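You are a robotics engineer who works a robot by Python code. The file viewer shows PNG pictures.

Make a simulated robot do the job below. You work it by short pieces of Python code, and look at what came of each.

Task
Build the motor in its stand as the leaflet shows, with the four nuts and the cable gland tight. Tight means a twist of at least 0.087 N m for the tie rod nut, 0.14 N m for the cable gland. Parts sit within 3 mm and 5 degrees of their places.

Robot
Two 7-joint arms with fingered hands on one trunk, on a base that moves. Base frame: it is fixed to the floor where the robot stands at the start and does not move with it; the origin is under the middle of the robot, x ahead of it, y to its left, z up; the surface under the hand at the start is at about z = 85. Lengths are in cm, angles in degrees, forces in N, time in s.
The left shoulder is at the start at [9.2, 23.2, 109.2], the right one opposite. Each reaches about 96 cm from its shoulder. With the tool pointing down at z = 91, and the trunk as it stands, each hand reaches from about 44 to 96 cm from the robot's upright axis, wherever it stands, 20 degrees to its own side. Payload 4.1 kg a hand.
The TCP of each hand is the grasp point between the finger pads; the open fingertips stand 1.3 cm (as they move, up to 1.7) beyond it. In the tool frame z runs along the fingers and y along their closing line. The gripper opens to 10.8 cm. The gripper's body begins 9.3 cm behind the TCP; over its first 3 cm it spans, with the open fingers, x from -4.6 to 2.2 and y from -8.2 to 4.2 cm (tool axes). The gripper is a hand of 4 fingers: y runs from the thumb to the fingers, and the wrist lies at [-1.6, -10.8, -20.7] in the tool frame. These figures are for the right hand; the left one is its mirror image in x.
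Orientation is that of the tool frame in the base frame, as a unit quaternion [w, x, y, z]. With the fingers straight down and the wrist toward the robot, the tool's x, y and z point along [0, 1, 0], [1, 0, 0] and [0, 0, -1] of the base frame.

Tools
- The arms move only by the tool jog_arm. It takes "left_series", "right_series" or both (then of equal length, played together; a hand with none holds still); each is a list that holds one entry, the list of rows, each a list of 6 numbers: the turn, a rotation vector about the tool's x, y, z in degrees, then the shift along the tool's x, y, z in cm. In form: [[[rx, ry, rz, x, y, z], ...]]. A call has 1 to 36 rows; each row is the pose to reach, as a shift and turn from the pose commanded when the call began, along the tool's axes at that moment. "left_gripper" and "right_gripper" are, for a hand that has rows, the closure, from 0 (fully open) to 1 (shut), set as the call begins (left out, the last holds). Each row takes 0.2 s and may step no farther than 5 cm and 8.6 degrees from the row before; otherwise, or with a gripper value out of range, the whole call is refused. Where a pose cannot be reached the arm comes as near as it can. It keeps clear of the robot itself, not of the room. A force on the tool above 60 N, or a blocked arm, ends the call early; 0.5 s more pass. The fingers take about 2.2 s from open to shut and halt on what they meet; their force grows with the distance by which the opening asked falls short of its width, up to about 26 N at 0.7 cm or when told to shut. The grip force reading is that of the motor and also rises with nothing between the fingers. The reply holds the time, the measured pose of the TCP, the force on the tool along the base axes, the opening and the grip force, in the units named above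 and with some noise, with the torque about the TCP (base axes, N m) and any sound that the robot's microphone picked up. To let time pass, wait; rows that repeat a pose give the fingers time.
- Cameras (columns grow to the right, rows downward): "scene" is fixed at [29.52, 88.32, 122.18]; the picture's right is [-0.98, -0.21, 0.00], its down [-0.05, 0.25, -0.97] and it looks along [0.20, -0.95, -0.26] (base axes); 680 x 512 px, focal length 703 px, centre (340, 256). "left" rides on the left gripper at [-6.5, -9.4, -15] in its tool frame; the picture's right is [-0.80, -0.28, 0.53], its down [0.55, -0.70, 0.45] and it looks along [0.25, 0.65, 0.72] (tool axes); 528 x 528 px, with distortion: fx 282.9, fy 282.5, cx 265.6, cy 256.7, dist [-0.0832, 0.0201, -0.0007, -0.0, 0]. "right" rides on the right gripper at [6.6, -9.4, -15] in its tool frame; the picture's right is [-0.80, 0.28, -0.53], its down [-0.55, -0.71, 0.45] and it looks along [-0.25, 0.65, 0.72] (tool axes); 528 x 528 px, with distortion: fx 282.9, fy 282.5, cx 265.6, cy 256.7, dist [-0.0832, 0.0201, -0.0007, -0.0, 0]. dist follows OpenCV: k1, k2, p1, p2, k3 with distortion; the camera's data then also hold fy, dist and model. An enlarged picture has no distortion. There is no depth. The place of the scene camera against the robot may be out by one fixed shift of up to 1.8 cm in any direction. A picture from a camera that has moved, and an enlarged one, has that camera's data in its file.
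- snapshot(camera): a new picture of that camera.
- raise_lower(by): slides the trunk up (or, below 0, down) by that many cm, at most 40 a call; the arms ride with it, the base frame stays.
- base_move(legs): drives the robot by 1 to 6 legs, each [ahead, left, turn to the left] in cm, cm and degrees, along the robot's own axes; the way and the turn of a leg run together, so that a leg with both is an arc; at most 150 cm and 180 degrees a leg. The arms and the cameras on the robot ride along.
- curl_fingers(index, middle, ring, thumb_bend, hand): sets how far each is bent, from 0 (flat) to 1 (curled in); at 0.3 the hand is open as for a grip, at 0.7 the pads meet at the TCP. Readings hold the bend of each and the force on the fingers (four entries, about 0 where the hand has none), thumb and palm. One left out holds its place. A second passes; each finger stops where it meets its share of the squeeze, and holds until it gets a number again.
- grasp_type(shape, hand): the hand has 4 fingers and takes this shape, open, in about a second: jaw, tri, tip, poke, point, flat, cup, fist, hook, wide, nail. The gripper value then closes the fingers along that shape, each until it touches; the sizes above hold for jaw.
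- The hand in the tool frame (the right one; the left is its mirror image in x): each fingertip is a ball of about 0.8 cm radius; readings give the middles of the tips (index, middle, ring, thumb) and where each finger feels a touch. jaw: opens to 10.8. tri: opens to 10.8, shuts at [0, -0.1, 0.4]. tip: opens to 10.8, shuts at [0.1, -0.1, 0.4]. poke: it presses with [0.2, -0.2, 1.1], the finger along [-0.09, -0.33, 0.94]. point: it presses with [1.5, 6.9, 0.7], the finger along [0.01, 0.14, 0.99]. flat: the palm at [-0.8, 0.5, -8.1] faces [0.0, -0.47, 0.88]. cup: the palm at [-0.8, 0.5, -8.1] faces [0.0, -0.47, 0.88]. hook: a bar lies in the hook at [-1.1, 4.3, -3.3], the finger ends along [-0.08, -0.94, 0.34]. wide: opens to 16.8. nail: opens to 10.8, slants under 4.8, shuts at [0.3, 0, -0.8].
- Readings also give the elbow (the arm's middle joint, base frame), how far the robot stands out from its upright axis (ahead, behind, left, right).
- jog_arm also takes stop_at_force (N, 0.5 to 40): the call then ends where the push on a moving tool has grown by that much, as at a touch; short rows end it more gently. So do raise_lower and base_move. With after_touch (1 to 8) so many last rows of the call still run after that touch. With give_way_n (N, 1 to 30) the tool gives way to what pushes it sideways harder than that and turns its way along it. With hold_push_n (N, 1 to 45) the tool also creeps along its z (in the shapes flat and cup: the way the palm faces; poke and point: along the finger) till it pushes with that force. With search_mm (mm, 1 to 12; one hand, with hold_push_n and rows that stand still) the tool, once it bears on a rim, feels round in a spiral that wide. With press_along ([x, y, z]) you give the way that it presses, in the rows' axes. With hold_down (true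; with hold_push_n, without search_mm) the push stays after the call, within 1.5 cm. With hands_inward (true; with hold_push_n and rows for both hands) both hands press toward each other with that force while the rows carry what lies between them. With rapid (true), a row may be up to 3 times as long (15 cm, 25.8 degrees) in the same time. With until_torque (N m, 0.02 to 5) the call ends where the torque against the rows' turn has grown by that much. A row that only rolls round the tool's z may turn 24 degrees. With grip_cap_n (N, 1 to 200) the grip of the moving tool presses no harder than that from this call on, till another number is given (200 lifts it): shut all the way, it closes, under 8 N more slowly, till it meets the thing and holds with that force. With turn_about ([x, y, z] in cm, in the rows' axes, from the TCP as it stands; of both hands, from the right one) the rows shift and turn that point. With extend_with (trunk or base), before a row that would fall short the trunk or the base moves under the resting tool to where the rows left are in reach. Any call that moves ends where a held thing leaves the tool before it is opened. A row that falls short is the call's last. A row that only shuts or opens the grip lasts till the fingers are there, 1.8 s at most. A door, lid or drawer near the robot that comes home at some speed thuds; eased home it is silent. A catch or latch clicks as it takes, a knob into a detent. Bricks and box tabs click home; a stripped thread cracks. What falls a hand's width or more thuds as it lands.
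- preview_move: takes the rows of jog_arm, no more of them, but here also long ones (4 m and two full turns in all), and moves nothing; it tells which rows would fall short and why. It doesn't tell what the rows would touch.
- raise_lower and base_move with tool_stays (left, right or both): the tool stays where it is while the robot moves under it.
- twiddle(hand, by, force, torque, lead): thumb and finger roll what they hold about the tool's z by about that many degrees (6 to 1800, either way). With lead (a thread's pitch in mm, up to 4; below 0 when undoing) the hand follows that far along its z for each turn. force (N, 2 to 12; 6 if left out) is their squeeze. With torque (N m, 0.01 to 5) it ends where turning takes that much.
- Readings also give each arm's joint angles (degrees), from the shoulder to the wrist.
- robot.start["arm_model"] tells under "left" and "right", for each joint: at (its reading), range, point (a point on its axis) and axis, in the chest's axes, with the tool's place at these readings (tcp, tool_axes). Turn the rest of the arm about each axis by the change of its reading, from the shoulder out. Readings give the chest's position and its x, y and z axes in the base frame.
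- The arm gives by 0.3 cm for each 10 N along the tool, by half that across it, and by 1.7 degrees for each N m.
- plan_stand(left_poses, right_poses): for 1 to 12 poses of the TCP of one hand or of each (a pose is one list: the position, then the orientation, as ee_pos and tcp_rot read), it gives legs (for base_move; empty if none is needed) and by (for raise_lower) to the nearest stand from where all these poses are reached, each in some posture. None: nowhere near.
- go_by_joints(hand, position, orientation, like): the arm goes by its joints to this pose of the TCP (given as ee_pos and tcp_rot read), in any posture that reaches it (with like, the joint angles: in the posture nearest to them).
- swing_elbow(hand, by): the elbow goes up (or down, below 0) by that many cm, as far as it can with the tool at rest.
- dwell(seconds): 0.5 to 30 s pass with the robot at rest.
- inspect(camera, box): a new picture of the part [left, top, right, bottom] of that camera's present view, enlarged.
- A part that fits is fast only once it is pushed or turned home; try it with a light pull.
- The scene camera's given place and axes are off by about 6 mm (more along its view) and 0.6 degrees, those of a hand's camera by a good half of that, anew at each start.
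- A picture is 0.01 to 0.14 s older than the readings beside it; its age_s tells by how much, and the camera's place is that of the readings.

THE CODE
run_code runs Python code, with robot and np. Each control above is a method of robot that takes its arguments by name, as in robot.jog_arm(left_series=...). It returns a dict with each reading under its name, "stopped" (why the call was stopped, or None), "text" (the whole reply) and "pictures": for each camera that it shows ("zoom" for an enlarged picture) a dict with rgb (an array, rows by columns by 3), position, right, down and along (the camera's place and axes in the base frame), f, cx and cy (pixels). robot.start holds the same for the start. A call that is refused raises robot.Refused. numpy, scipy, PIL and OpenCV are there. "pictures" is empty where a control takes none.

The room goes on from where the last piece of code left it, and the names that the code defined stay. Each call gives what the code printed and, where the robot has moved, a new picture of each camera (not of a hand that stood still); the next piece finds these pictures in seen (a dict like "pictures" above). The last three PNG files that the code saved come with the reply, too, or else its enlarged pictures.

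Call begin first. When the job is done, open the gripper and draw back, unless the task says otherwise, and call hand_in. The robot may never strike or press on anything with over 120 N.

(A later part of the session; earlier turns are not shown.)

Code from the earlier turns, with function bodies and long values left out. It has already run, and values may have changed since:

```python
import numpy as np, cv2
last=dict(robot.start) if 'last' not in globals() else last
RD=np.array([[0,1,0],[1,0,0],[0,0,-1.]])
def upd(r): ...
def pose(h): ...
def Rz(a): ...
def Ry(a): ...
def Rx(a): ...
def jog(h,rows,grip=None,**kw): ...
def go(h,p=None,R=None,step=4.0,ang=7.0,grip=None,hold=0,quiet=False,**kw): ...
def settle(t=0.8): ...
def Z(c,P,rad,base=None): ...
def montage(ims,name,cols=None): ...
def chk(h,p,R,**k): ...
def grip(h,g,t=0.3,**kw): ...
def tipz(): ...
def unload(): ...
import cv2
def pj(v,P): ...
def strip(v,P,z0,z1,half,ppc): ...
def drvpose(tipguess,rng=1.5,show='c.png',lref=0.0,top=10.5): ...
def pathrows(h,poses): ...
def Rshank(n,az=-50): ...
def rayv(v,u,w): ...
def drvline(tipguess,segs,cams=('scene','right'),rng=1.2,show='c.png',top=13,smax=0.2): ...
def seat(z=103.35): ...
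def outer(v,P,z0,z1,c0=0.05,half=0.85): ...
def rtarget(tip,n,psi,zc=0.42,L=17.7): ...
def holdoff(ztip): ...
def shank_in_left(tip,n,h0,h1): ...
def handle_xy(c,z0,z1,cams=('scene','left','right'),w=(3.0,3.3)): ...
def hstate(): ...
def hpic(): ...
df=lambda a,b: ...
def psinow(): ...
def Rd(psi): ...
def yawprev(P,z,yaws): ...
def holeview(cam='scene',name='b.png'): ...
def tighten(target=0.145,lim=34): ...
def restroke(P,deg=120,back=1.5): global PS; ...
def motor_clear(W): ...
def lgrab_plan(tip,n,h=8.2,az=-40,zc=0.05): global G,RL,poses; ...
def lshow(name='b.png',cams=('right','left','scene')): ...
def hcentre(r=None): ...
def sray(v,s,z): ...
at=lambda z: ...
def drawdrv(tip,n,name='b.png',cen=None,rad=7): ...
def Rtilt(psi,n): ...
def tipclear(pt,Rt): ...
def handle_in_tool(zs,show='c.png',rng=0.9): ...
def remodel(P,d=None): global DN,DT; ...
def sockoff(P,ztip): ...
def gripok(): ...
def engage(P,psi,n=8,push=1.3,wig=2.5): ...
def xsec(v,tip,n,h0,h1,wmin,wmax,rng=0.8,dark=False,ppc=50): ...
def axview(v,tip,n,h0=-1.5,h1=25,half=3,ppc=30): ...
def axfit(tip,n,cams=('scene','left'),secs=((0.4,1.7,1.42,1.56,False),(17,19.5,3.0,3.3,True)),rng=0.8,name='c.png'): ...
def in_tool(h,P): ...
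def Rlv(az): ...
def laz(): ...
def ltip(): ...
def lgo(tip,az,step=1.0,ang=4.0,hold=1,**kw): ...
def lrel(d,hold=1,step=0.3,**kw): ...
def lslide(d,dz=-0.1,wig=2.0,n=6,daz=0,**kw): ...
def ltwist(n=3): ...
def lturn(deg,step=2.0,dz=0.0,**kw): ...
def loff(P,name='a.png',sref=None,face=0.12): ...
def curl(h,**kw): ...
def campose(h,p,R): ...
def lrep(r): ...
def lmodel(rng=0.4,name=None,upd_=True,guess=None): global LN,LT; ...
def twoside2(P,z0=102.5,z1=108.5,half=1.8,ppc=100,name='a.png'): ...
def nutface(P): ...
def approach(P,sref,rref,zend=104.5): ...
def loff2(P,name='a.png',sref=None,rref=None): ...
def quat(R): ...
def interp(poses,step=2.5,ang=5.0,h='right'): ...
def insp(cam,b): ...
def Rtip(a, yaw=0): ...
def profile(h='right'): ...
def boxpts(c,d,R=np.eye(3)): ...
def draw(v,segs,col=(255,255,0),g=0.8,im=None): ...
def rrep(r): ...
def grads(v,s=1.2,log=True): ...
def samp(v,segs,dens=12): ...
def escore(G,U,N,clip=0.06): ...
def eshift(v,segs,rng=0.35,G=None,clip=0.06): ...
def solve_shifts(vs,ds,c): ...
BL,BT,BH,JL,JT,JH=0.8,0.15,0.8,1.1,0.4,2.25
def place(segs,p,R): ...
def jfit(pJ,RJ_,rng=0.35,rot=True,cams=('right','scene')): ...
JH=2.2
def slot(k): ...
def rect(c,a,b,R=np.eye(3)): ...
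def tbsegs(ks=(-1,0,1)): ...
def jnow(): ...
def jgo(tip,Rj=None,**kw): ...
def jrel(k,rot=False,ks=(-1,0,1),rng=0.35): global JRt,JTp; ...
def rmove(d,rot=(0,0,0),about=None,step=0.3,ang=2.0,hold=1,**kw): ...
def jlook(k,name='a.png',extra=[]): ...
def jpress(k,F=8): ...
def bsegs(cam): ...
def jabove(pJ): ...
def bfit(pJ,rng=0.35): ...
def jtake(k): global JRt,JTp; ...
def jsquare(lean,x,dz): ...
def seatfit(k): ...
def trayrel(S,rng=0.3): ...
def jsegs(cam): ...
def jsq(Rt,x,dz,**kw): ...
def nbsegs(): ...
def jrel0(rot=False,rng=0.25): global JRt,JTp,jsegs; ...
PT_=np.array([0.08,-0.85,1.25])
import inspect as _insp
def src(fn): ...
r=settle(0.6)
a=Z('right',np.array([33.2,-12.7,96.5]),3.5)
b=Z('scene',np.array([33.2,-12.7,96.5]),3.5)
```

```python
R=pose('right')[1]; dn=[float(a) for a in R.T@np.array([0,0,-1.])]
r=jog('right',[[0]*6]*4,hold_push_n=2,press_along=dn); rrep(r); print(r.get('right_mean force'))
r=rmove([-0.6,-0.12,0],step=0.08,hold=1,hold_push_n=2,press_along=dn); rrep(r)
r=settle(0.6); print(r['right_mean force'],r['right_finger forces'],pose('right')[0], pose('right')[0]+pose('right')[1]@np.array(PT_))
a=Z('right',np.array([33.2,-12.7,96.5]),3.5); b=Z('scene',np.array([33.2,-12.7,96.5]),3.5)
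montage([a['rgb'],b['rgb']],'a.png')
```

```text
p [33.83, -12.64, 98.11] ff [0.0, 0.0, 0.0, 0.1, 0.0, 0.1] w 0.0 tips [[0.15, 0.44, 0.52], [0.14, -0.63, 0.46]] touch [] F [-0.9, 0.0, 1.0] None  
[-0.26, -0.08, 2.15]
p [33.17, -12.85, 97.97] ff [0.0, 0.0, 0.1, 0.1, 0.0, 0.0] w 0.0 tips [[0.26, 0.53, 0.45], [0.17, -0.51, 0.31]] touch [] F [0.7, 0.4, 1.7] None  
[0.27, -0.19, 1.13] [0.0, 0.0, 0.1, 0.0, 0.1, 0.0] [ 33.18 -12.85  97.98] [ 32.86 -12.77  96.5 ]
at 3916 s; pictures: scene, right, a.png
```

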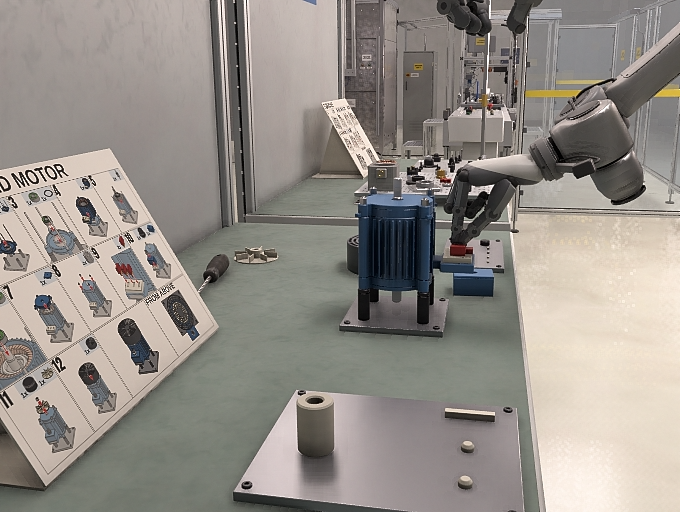

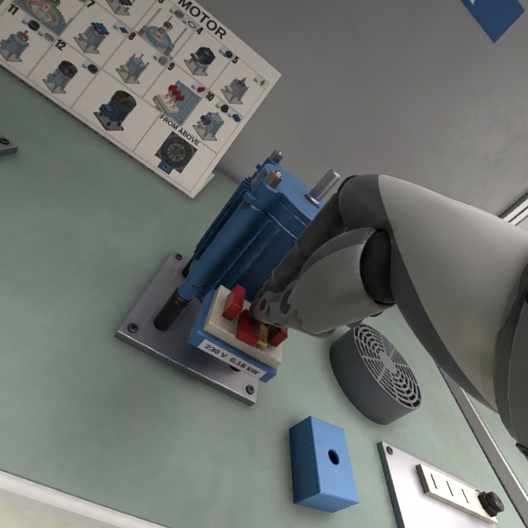

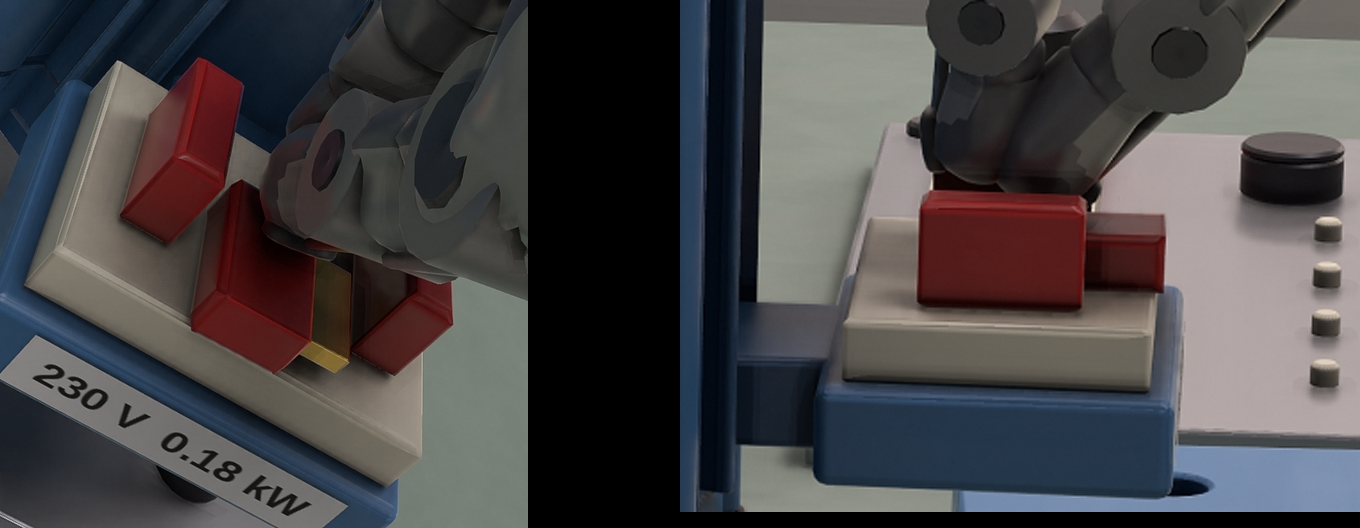

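```python
r=rmove([-0.42,-0.1,0],step=0.08,hold=1,hold_push_n=2,press_along=dn); rrep(r)
r=rmove([0,0,0.5],step=0.15,hold=0); r=rmove([0,0,2.0],step=0.5,hold=1); rrep(r)
a=Z('right',np.array([32.6,-12.7,96.2]),3.5); b=Z('scene',np.array([32.6,-12.7,96.2]),3.5)
print(JL,JT,BH,JH,BL,BT)
def flatsegs(c,yaw):
    # c: centre of body top face; blade toward -y
    R=Rz(yaw); hb=(JH-BH)/2
    L=[[[-JL,-hb,0],[-JL,hb,0],[JL,hb,0],[JL,-hb,0],[-JL,-hb,0]],[[-JL,-hb,0],[-JL,-hb,-2*JT],[-JL,hb,-2*JT],[-JL,hb,0]],[[-BL,-hb,-JT+BT],[-BL,-hb-BH,-JT+BT],[BL,-hb-BH,-JT+BT]]]
    return [np.array(s)@R.T+c for s in L]
FB=np.array([31.95,-12.65,96.45])
montage([draw(a,flatsegs(FB,2)),draw(b,flatsegs(FB,2))],'a.png')
```

```text
p [32.64, -12.91, 97.95] ff [0.0, 0.0, 0.0, 0.0, 0.1, 0.1] w 0.0 tips [[0.26, 0.53, 0.45], [0.18, -0.26, 0.29]] touch [] F [0.3, 0.3, 3.0] None  
p [32.84, -12.75, 100.33] ff [0.0, 0.1, 0.1, 0.1, 0.0, 0.0] w 0.0 tips [[0.26, 0.53, 0.45], [0.15, -0.42, 0.23]] touch [] F [-0.2, 0.3, 0.3] None  
1.1 0.4 0.8 2.2 0.8 0.15
at 3923 s; pictures: scene, right, a.png
```

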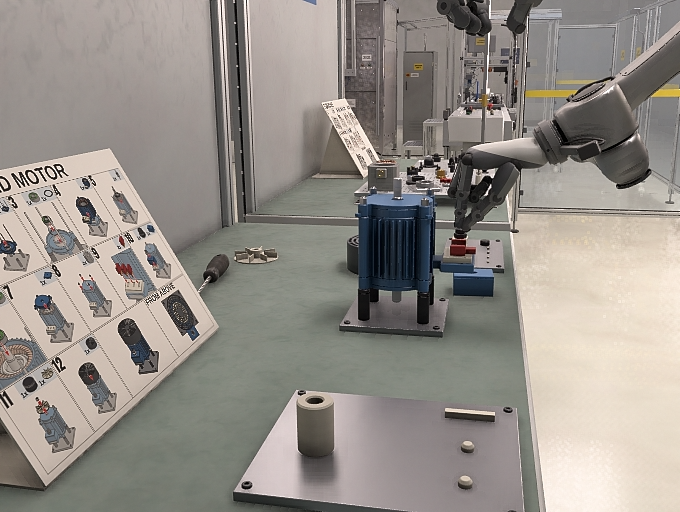

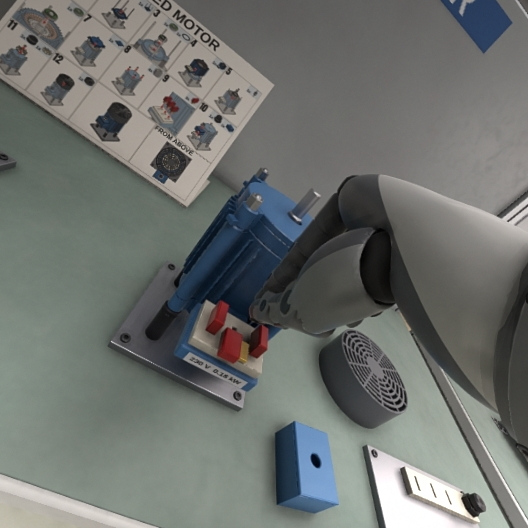

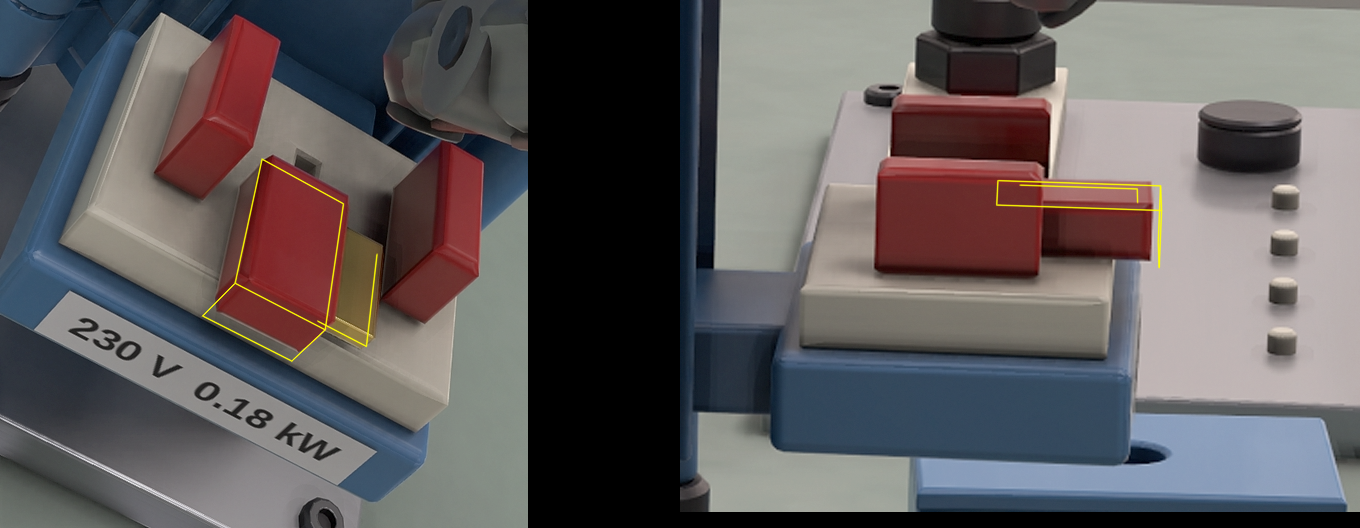

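```python
FB=np.array([32.05,-12.68,96.45])
def Rpk(phi,tau,yaw=2): return Rz(yaw)@Ry(-tau)@Rx(-phi)@RD
Rp=Rpk(30,9)
Rt=Rx(90)@Rz(-2)@Rp
print(Rp.round(2)); print(Rt.round(2))
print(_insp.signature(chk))
print(chk('right',np.array([32,-12.85,99.]),Rp))
TS=[np.array([35.12,-48.2,86.8]),np.array([35.15,-51.78,86.8]),np.array([35.2,-55.35,86.8])]
print(chk('right',TS[0]+[0,0,1],Rt))
print(robot.plan_stand(right_poses=[list(TS[0]+[0,0,1])+list(quat(Rt)), [32,-12.85,97.]+list(quat(Rp))])['text'])
```

```text
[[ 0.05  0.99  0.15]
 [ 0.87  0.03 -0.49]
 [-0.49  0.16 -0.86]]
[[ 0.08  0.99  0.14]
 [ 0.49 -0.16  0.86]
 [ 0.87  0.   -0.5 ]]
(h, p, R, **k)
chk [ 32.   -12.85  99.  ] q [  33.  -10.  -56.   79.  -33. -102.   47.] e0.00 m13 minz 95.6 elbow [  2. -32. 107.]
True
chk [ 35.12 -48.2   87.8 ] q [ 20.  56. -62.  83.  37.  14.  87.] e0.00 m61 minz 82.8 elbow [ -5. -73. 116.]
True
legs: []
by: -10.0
at 3925 s; pictures: scene
```

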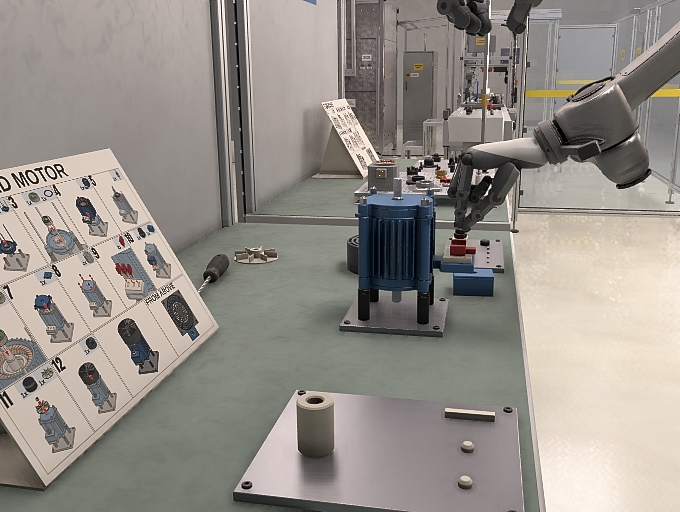

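```python
r=go('right',np.array([30,-14,105.]),pose('right')[1],step=1.5,quiet=True)
r=go('right',np.array([33,-40,102.]),Rpk(0,9),step=3,quiet=True)
r=grip('right',0.8)
r=go('right',TS[0]+[0,0,8],Rt,step=2,ang=6,hold=2)
r=rmove([0,0,-4],step=0.5,hold=0,stop_at_force=2.5); rrep(r)
```

```text
grip 0.8 w 1.96 gf 0.0 ff [0.0, 0.0, 0.0, 0.0, 0.0, 0.1] tips [[0.04, 1.74, 0.51], [-0.96, -0.39, -5.0], [-2.67, -0.84, -6.04], [-0.05, -1.91, 0.27]] F [0.5, 0.3, -0.4]
right p [ 34.99 -48.48  94.83] z [ 0.13  0.86 -0.5 ] y [ 0.99 -0.16 -0.  ] F [-0.4, -0.9, -0.1] T [-0.03, -0.01, 0.02] w 1.96 gf 0.0 ff [0.0, 0.0, 0.0, 0.0, 0.0, 0.0] stop: None
p [34.82, -48.37, 90.86] ff [0.0, 0.0, 0.0, 0.0, 0.0, 0.0] w 1.96 tips [[0.04, 1.74, 0.51], [-0.05, -1.91, 0.27]] touch [] F [-0.1, -0.3, 0.2] None
at 3937 s; pictures: scene, right
```

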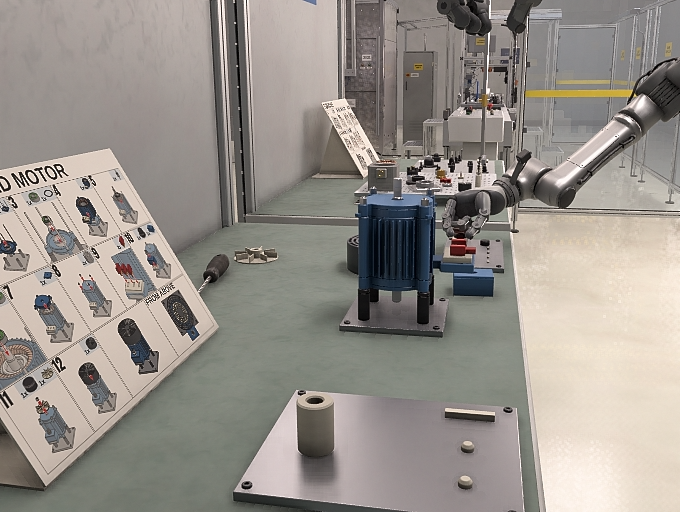

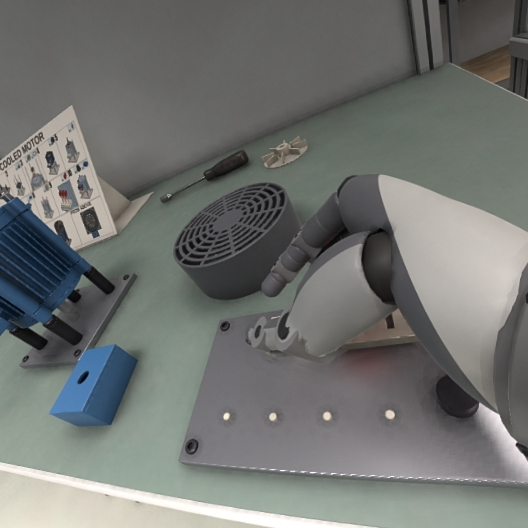

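```python
b0=Z('scene',np.array([35,-49,90.]),7)
r=rmove([0.1,0,-3.2],step=0.25,hold=0,stop_at_force=2.0); rrep(r)
r=settle(0.6); print(r['right_mean force'],r['right_finger forces'],r['right_torque'])
b1=Z('scene',np.array([35,-49,90.]),7); a=Z('right',TS[0],4)
montage([b0,b1,a],'a.png',3)
```

```text
p [35.02, -48.38, 88.58] ff [0.0, 0.0, 0.6, 0.0, 0.0, 0.1] w 1.96 tips [[0.04, 1.74, 0.51], [-0.05, -1.96, 0.27]] touch [[-3.93, 2.76, -3.44]] F [-0.2, 0.6, 0.4] stopped in row 11 (right hand): the force on the tool changed by as much as was asked; the commanded pose now lies on the row's line, as far along as the tool got  
[-0.16, -0.2, 0.15] [0.0, 0.0, 0.3, 0.1, 0.0, 0.0] [-0.03, 0.02, -0.04]
at 3940 s; pictures: scene, right, a.png
```

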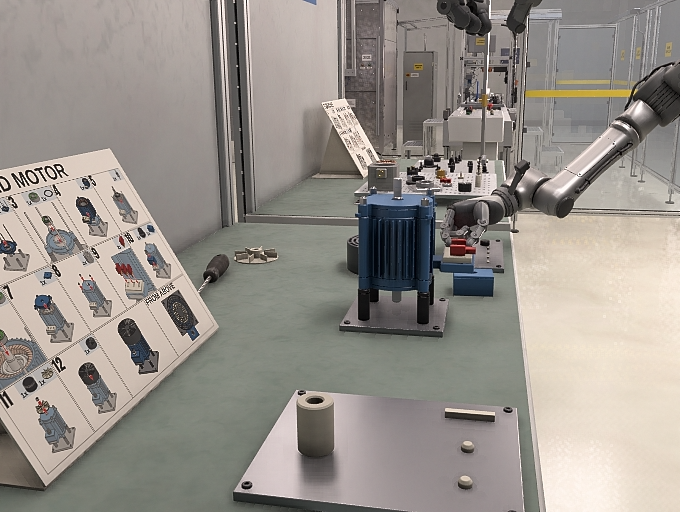

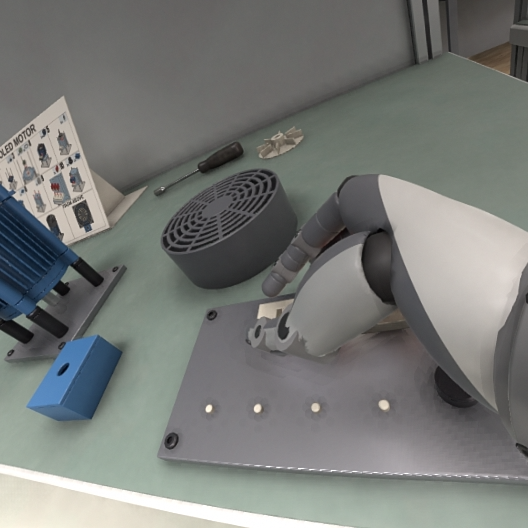

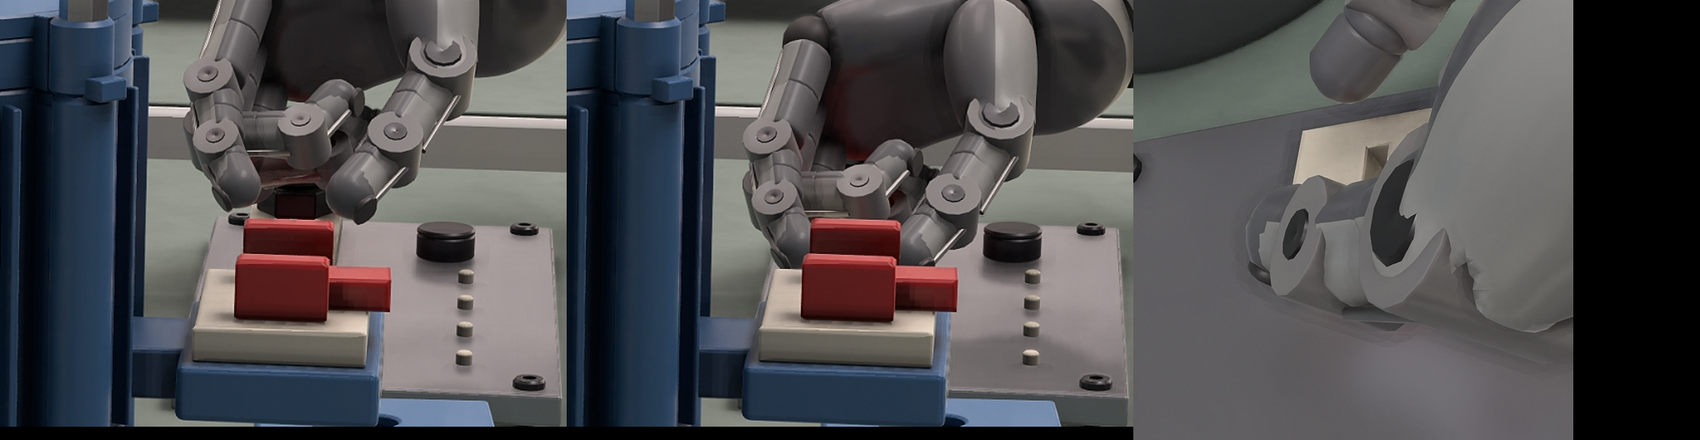

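```python
r=rmove([0,0,8],step=1.5,hold=0)
r=go('right',np.array([32,-38,103.]),Rpk(0,9),step=3,ang=7,quiet=True)
r=grip('right',0.7)
r=go('right',np.array([30,-16,105.]),Rpk(15,9),step=3,quiet=True)
def balls(r=None):
    r=r or last; p,R=pose('right'); t=np.array(r['right_fingertips']); return p+R@t[0],p+R@t[3]
bi,bt=balls(); p,R=pose('right'); print(in_tool('right',bi),in_tool('right',bt))
PM=(np.array(last['right_fingertips'][0])+np.array(last['right_fingertips'][3]))/2; print(PM)
G0=np.array([31.9,-12.85,96.2])
up=-Rp[:,2]
r=go('right',G0+[-0.3,0.6,4.0]-Rp@PM,Rp,step=1.5,ang=5,hold=2)
print(balls())
a=Z('right',np.array([32.6,-12.7,97.5]),4.5); b=Z('scene',np.array([33,-12.7,99]),6)
montage([draw(a,flatsegs(FB,2)),draw(b,flatsegs(FB,2))],'a.png')
```

```text
grip 0.7 w 2.94 gf 0.0 ff [0.0, 0.1, 0.1, 0.0, 0.0, 0.1] tips [[0.0, 2.46, 0.53], [-0.96, -0.39, -5.0], [-2.67, -0.84, -6.04], [-0.22, -2.43, 0.23]] F [-0.4, 1.2, -0.6]
[-0.    2.46  0.53] [-0.22 -2.43  0.23]
[-0.11  0.01  0.38]
right p [ 31.83 -12.1  100.38] z [ 0.15 -0.5  -0.85] y [0.99 0.04 0.15] F [-0.4, 0.1, -0.8] T [0.01, 0.01, 0.0] w 2.94 gf 0.1 ff [0.0, 0.1, 0.1, 0.0, 0.0, 0.0] stop: None
(array([ 34.34, -12.27, 100.3 ]), array([ 29.46, -12.5 ,  99.92]))
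at 3949 s; pictures: scene, right, a.png
```

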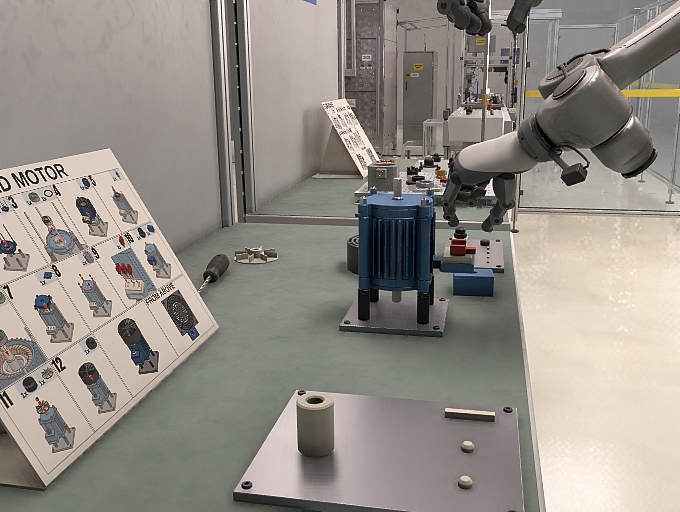

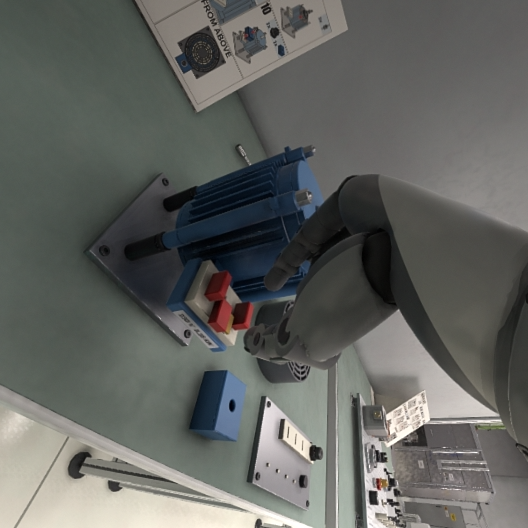

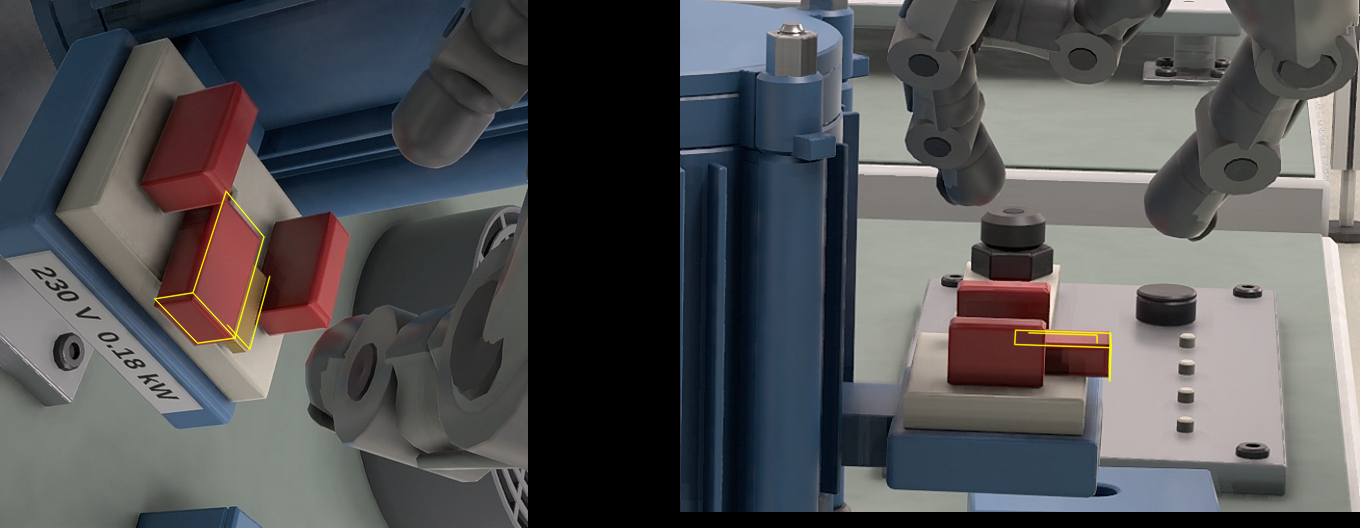

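```python
r=grip('right',0.745)
PM=(np.array(last['right_fingertips'][0])+np.array(last['right_fingertips'][3]))/2
def drawballs(v,segs=[],rad=0.72):
    im=draw(v,segs)
    for c in balls():
        u=pj(v,c[None])[0]; d=np.linalg.norm(c-np.array(v['position'])); cv2.circle(im,(int(u[0]*16),int(u[1]*16)),int(16*v['f']*rad/d),(0,255,0),1,cv2.LINE_AA,4)
    return im
G0=np.array([32.0,-12.85,96.2])
r=go('right',G0+[0,0.1,1.6]-Rp@PM,Rp,step=0.4,hold=2,stop_at_force=3)
print(balls())
a=Z('right',np.array([32.3,-12.7,96.8]),3.5); b=Z('scene',np.array([33,-12.7,98]),4.5)
montage([drawballs(a,flatsegs(FB,2)),drawballs(b,flatsegs(FB,2))],'a.png')
```

```text
grip 0.745 w 2.68 gf 0.2 ff [0.0, 0.1, 0.0, 0.0, 0.0, 0.1] tips [[-0.02, 2.24, 0.55], [-0.91, -0.4, -5.1], [-2.67, -0.84, -6.04], [-0.16, -2.25, 0.31]] F [0.2, 0.3, 1.0]
right p [ 31.91 -12.64  98.32] z [ 0.15 -0.49 -0.86] y [0.99 0.04 0.15] F [-0.5, -0.4, 0.5] T [-0.01, 0.02, 0.0] w 2.68 gf 0.1 ff [0.1, 0.0, 0.0, 0.0, 0.0, 0.1] stop: None
(array([ 34.2 , -12.85,  98.2 ]), array([ 29.73, -13.01,  97.79]))
at 3952 s; pictures: scene, right, a.png
```

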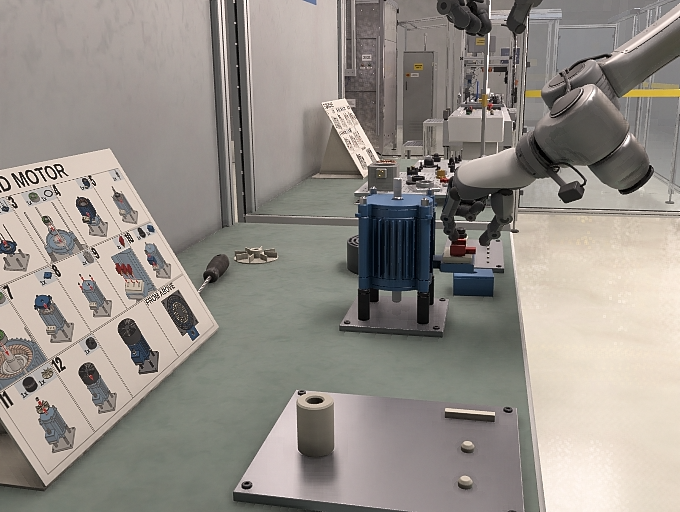

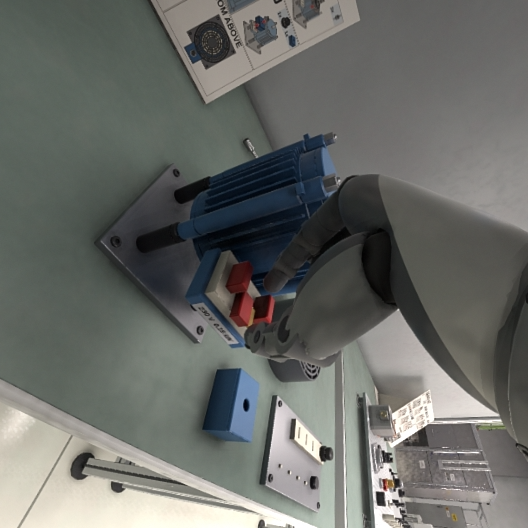

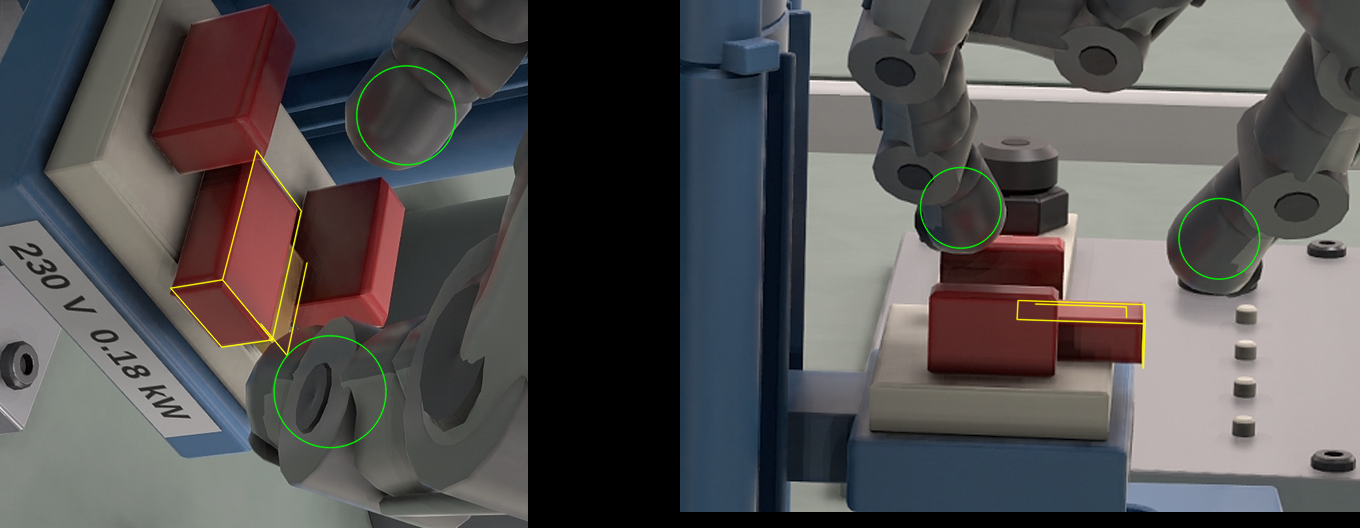

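```python
r=rmove([0.05,0.08,-0.8],step=0.2,hold=1,stop_at_force=2.0); print(balls(),r['stopped'])
r=rmove([0,0,-1.2],step=0.1,hold=0,stop_at_force=1.8); rrep(r)
r=settle(0.6); print(r['right_mean force'],r['right_finger forces'],balls())
a=Z('right',np.array([32.3,-12.7,96.5]),3.5); b=Z('scene',np.array([32.6,-12.7,97]),4.0)
montage([drawballs(a,flatsegs(FB,2)),drawballs(b,flatsegs(FB,2))],'a.png')
```

```text
(array([ 34.1 , -12.73,  97.22]), array([ 29.63, -12.89,  96.81])) None
p [31.81, -12.45, 96.62] ff [0.0, 0.1, 0.0, 0.0, 0.0, 0.0] w 2.68 tips [[-0.07, 2.06, 0.47], [-0.16, -2.25, 0.31]] touch [] F [0.1, 0.1, -0.5] stopped in row 9 (right hand): the force on the tool changed by as much as was asked; the commanded pose now lies on the row's line, as far along as the tool got  
[0.06, -0.15, 0.38] [0.1, 0.0, 0.0, 0.1, 0.1, 0.0] (array([ 34.02, -12.74,  96.66]), array([ 29.74, -12.89,  96.18]))
at 3957 s; pictures: scene, right, a.png
```

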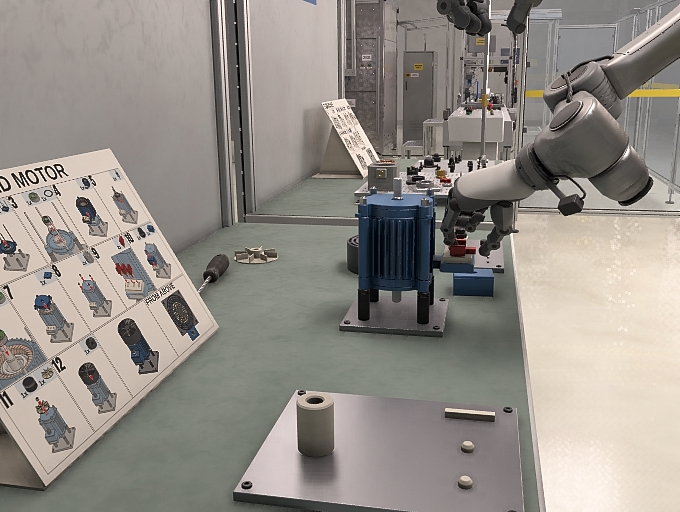

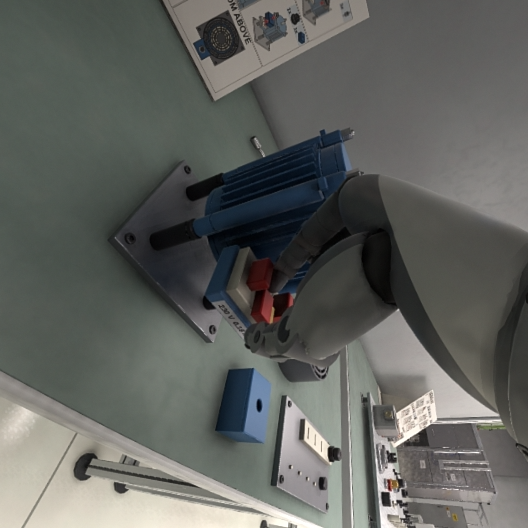

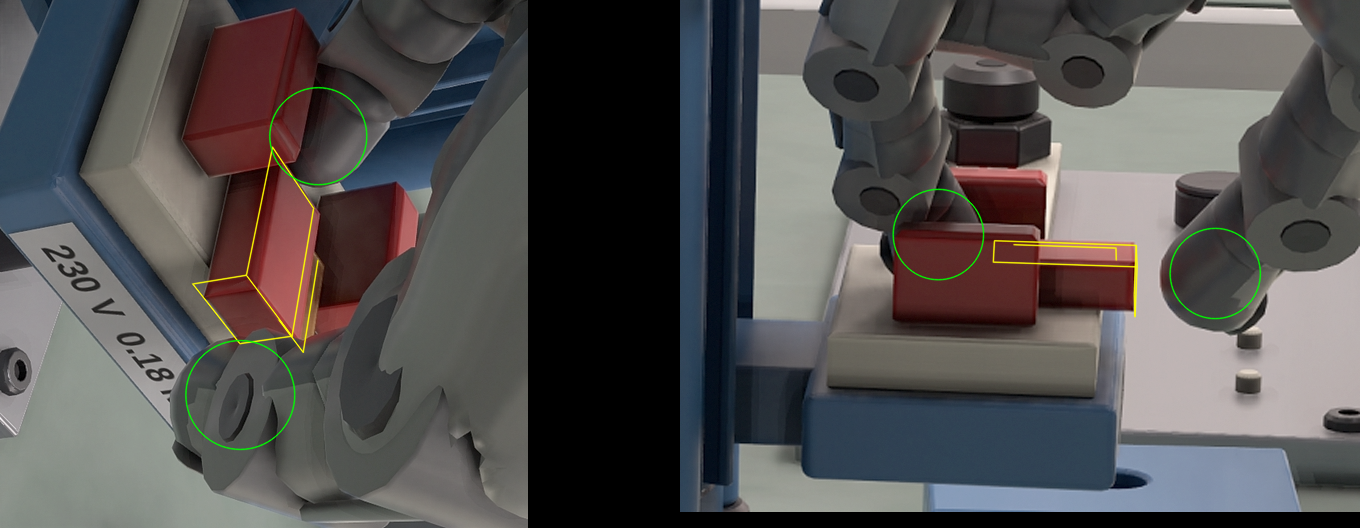

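```python
for i in range(4):
    r=rmove([0,0,-0.1],step=0.1,hold=4); print(r.get('right_mean force'),r['right_finger forces'],r.get('right_touch'),np.round(balls(),2).tolist())
    if np.linalg.norm(r['right_mean force'])>1.5: break
a=Z('right',np.array([32.3,-12.7,96.5]),3.5); b=Z('scene',np.array([32.6,-12.7,97]),4.0)
montage([drawballs(a,flatsegs(FB,2)),drawballs(b,flatsegs(FB,2))],'a.png')
```

```text
[0.02, -0.65, 1.67] [0.2, 0.1, 0.0, 0.0, 0.0, 0.1] None [[34.16, -12.55, 96.57], [29.7, -12.79, 96.12]]
at 3958 s; pictures: scene, a.png
```

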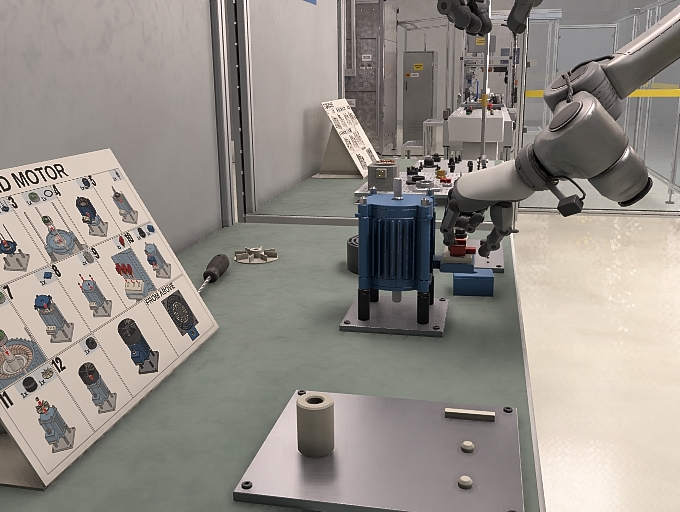

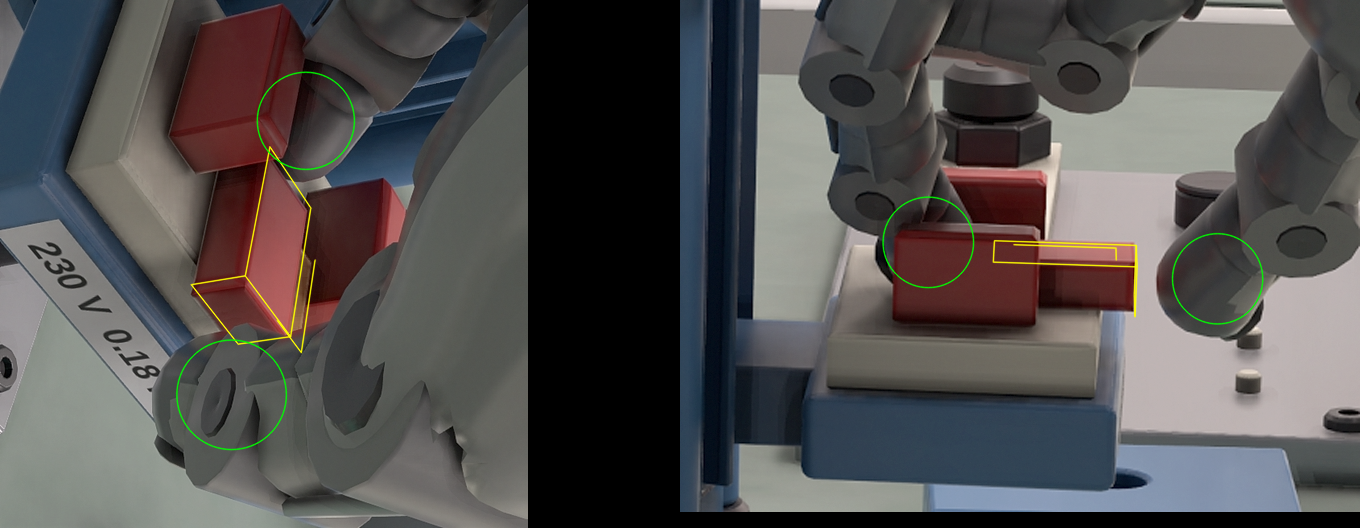

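```python
r=jog('right',[[0]*6]*8,grip=0.9,grip_cap_n=4); rrep(r)
r=settle(0.8); print(r['right_mean force'],r['right_finger forces'],r['right_gripper_width'],r['right_grip_force'],np.round(balls(),2).tolist())
a=Z('right',np.array([32.3,-12.7,96.5]),3.5); b=Z('scene',np.array([32.6,-12.7,97]),4.0)
montage([drawballs(a,flatsegs(FB,2)),drawballs(b,flatsegs(FB,2))],'a.png')
```

```text
p [31.89, -12.44, 96.62] ff [0.1, 0.0, 0.0, 0.0, 0.0, 0.0] w 1.11 tips [[0.09, 1.15, 0.4], [-0.02, -1.61, 0.44]] touch [] F [-1.7, -1.7, 4.3] None  
[-0.6, -0.85, 2.1] [2.5, 0.0, 0.0, 0.0, 2.7, 0.1] 1.11 3.4 [[33.08, -12.54, 96.43], [30.35, -12.75, 96.03]]
at 3961 s; pictures: scene, right, a.png
```

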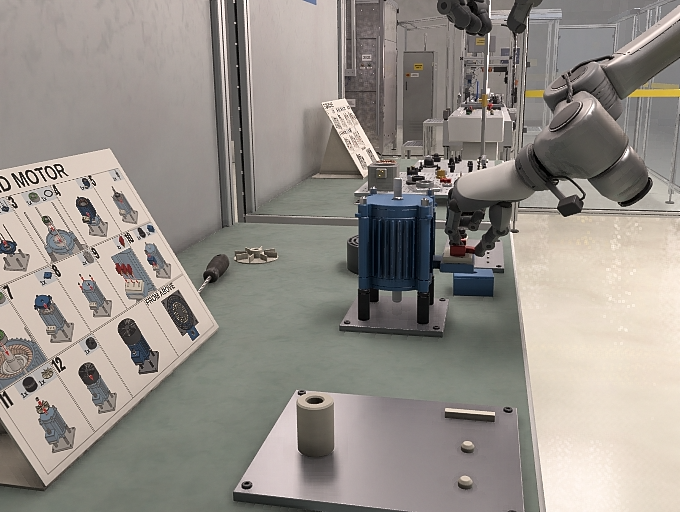

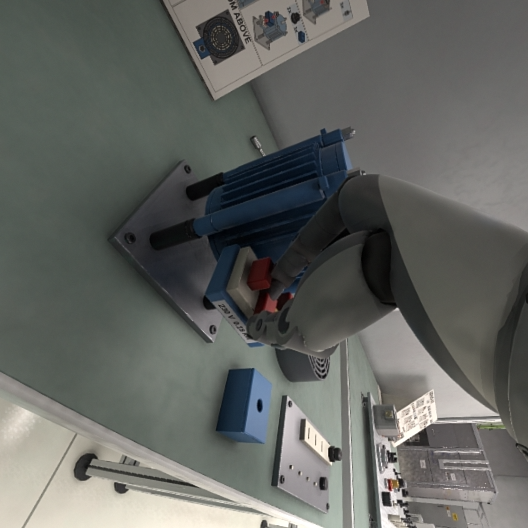

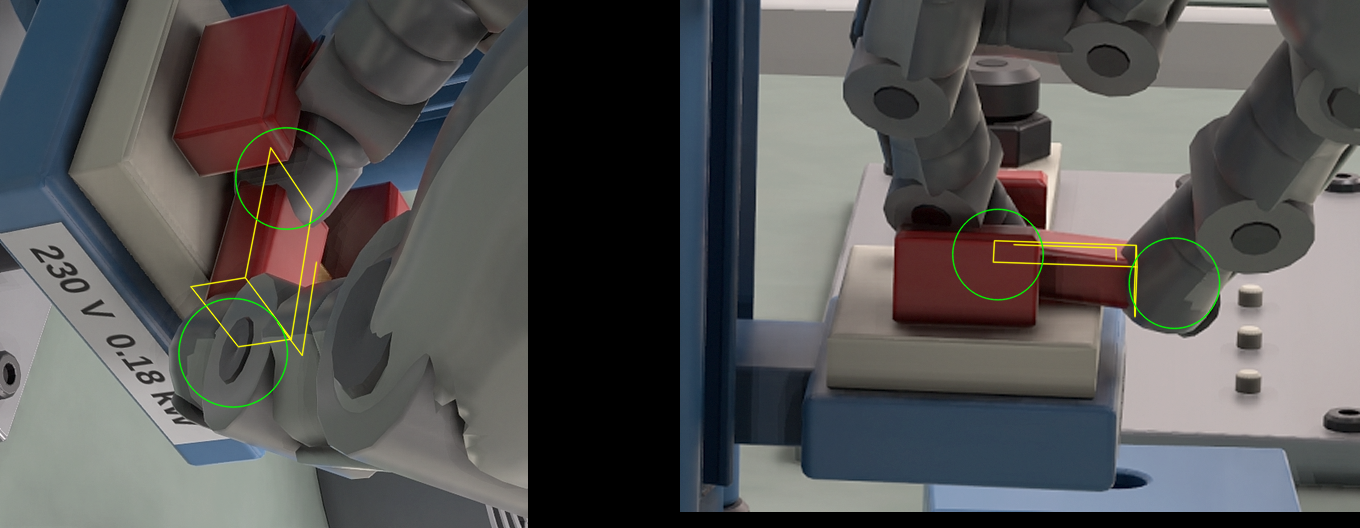

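```python
r=settle(0.8); print(r['text'][r['text'].find('right_ee_pos'):][:900])
a=Z('right',np.array([31.9,-12.7,96.2]),2.2); b=Z('scene',np.array([31.9,-12.7,96.2]),2.2)
montage([draw(a,[],g=0.6),draw(b,[],g=0.6)],'a.png')
```

```text
right_ee_pos: [31.89, -12.44, 96.64]
right_tcp_rot: [0.237, 0.684, 0.679, -0.125]
right_wrist_force: [-0.3, -1.5, 1.7]
right_mean force: [-0.98, -1.4, 2.41]
right_torque: [0.06, 0.02, 0.03]
right_gripper_width: 1.25
right_grip_force: 2.1
right_shape: tip
right_bend: [0.66, 0.96, 0.98, 0.64]
right_finger forces: [2.9, 0.1, 0.0, 0.0, 3.1, 0.0]
right_fingertips: [[0.09, 1.15, 0.4], [-0.87, -0.4, -5.56], [-2.64, -0.68, -6.41], [0.02, -1.61, 0.26]]
right_touch: [[0.02, 0.99, 0.52], -, -, [0.0, -1.1, 0.29]]
right_joint angles: [57.5, 3.5, -87.5, 85.6, 10.1, -110.2, 82.2]
right_elbow: [14.54, -37.74, 116.69]
trunk travel left (down, up): [-88.4, 5.6]
robot x, y, heading: [-25.67, -20.2, 0.1]
stands out: [61.2, 28.9, 67.5, 30.7]
chest position: [-24.85, -19.82, 137.67]
chest axes: [[1.0, 0.0011, -0.0032], [-0.0011, 1.0, -0.0024], [0.0032, 0.0024, 1.0]]
stops so far: 1, the hardest at 72 N
at 3962 s; pictures: scene, a.png
```

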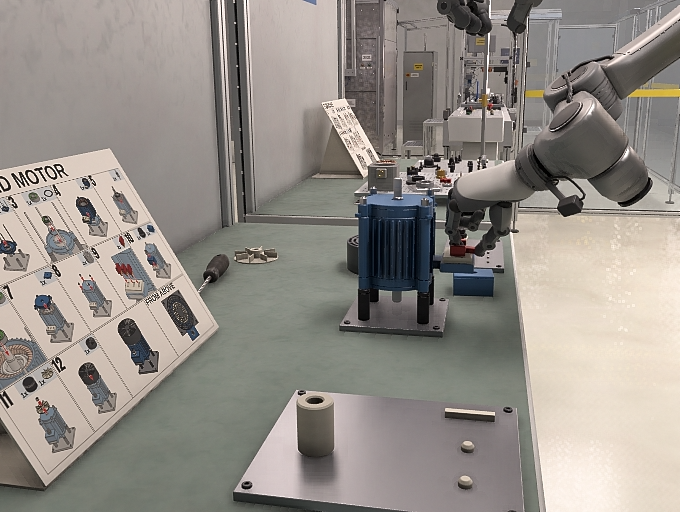

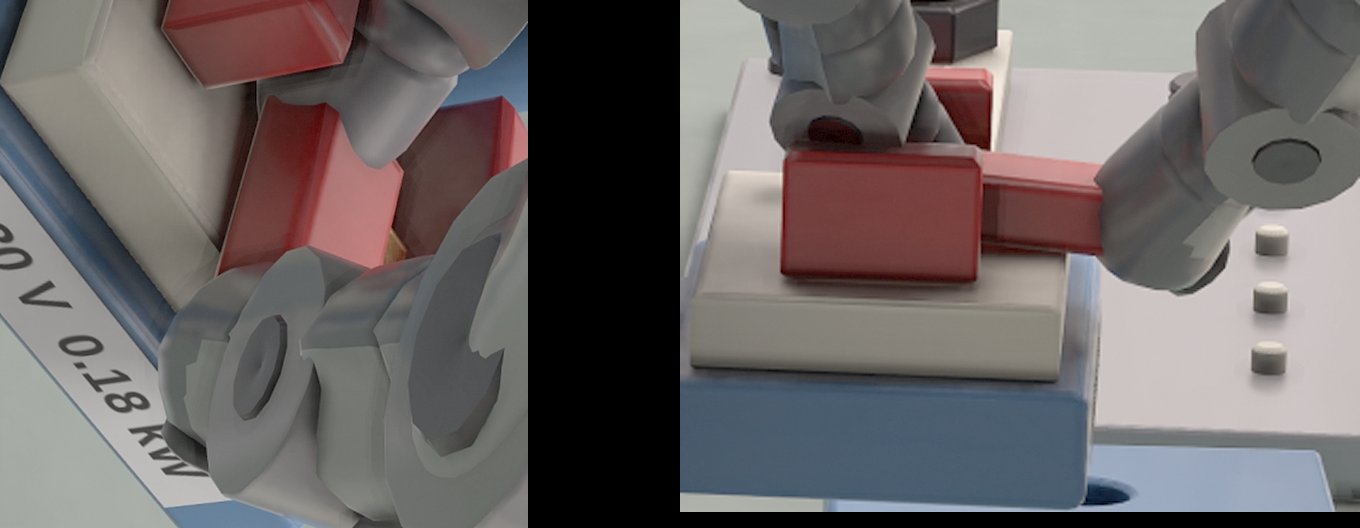

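```python
def rr(r): print('p',pose('right')[0].round(2),'F',r.get('right_mean force'),'ff',r['right_finger forces'],'w',r['right_gripper_width'],'touch',r['text'][r['text'].find('right_touch'):].split('\n')[0] if 'right_touch' in r['text'] else '', r['stopped'],r.get('heard'))
r=rmove([0,-0.1,0.7],step=0.1,hold=4); rr(r)
a=Z('right',np.array([31.9,-12.7,96.6]),2.6); b=Z('scene',np.array([31.9,-12.7,96.6]),2.6)
montage([draw(a,[],g=0.6),draw(b,[],g=0.6)],'a.png')
```

```text
p [ 31.79 -12.5   97.2 ] F [-0.18, 1.17, -0.09] ff [2.0, 0.0, 0.0, 0.1, 2.1, 0.0] w 1.16 touch right_touch: [[0.19, 1.06, 0.36], -, -, [-0.01, -1.26, 0.39]] None None
at 3965 s; pictures: scene, right, a.png
```

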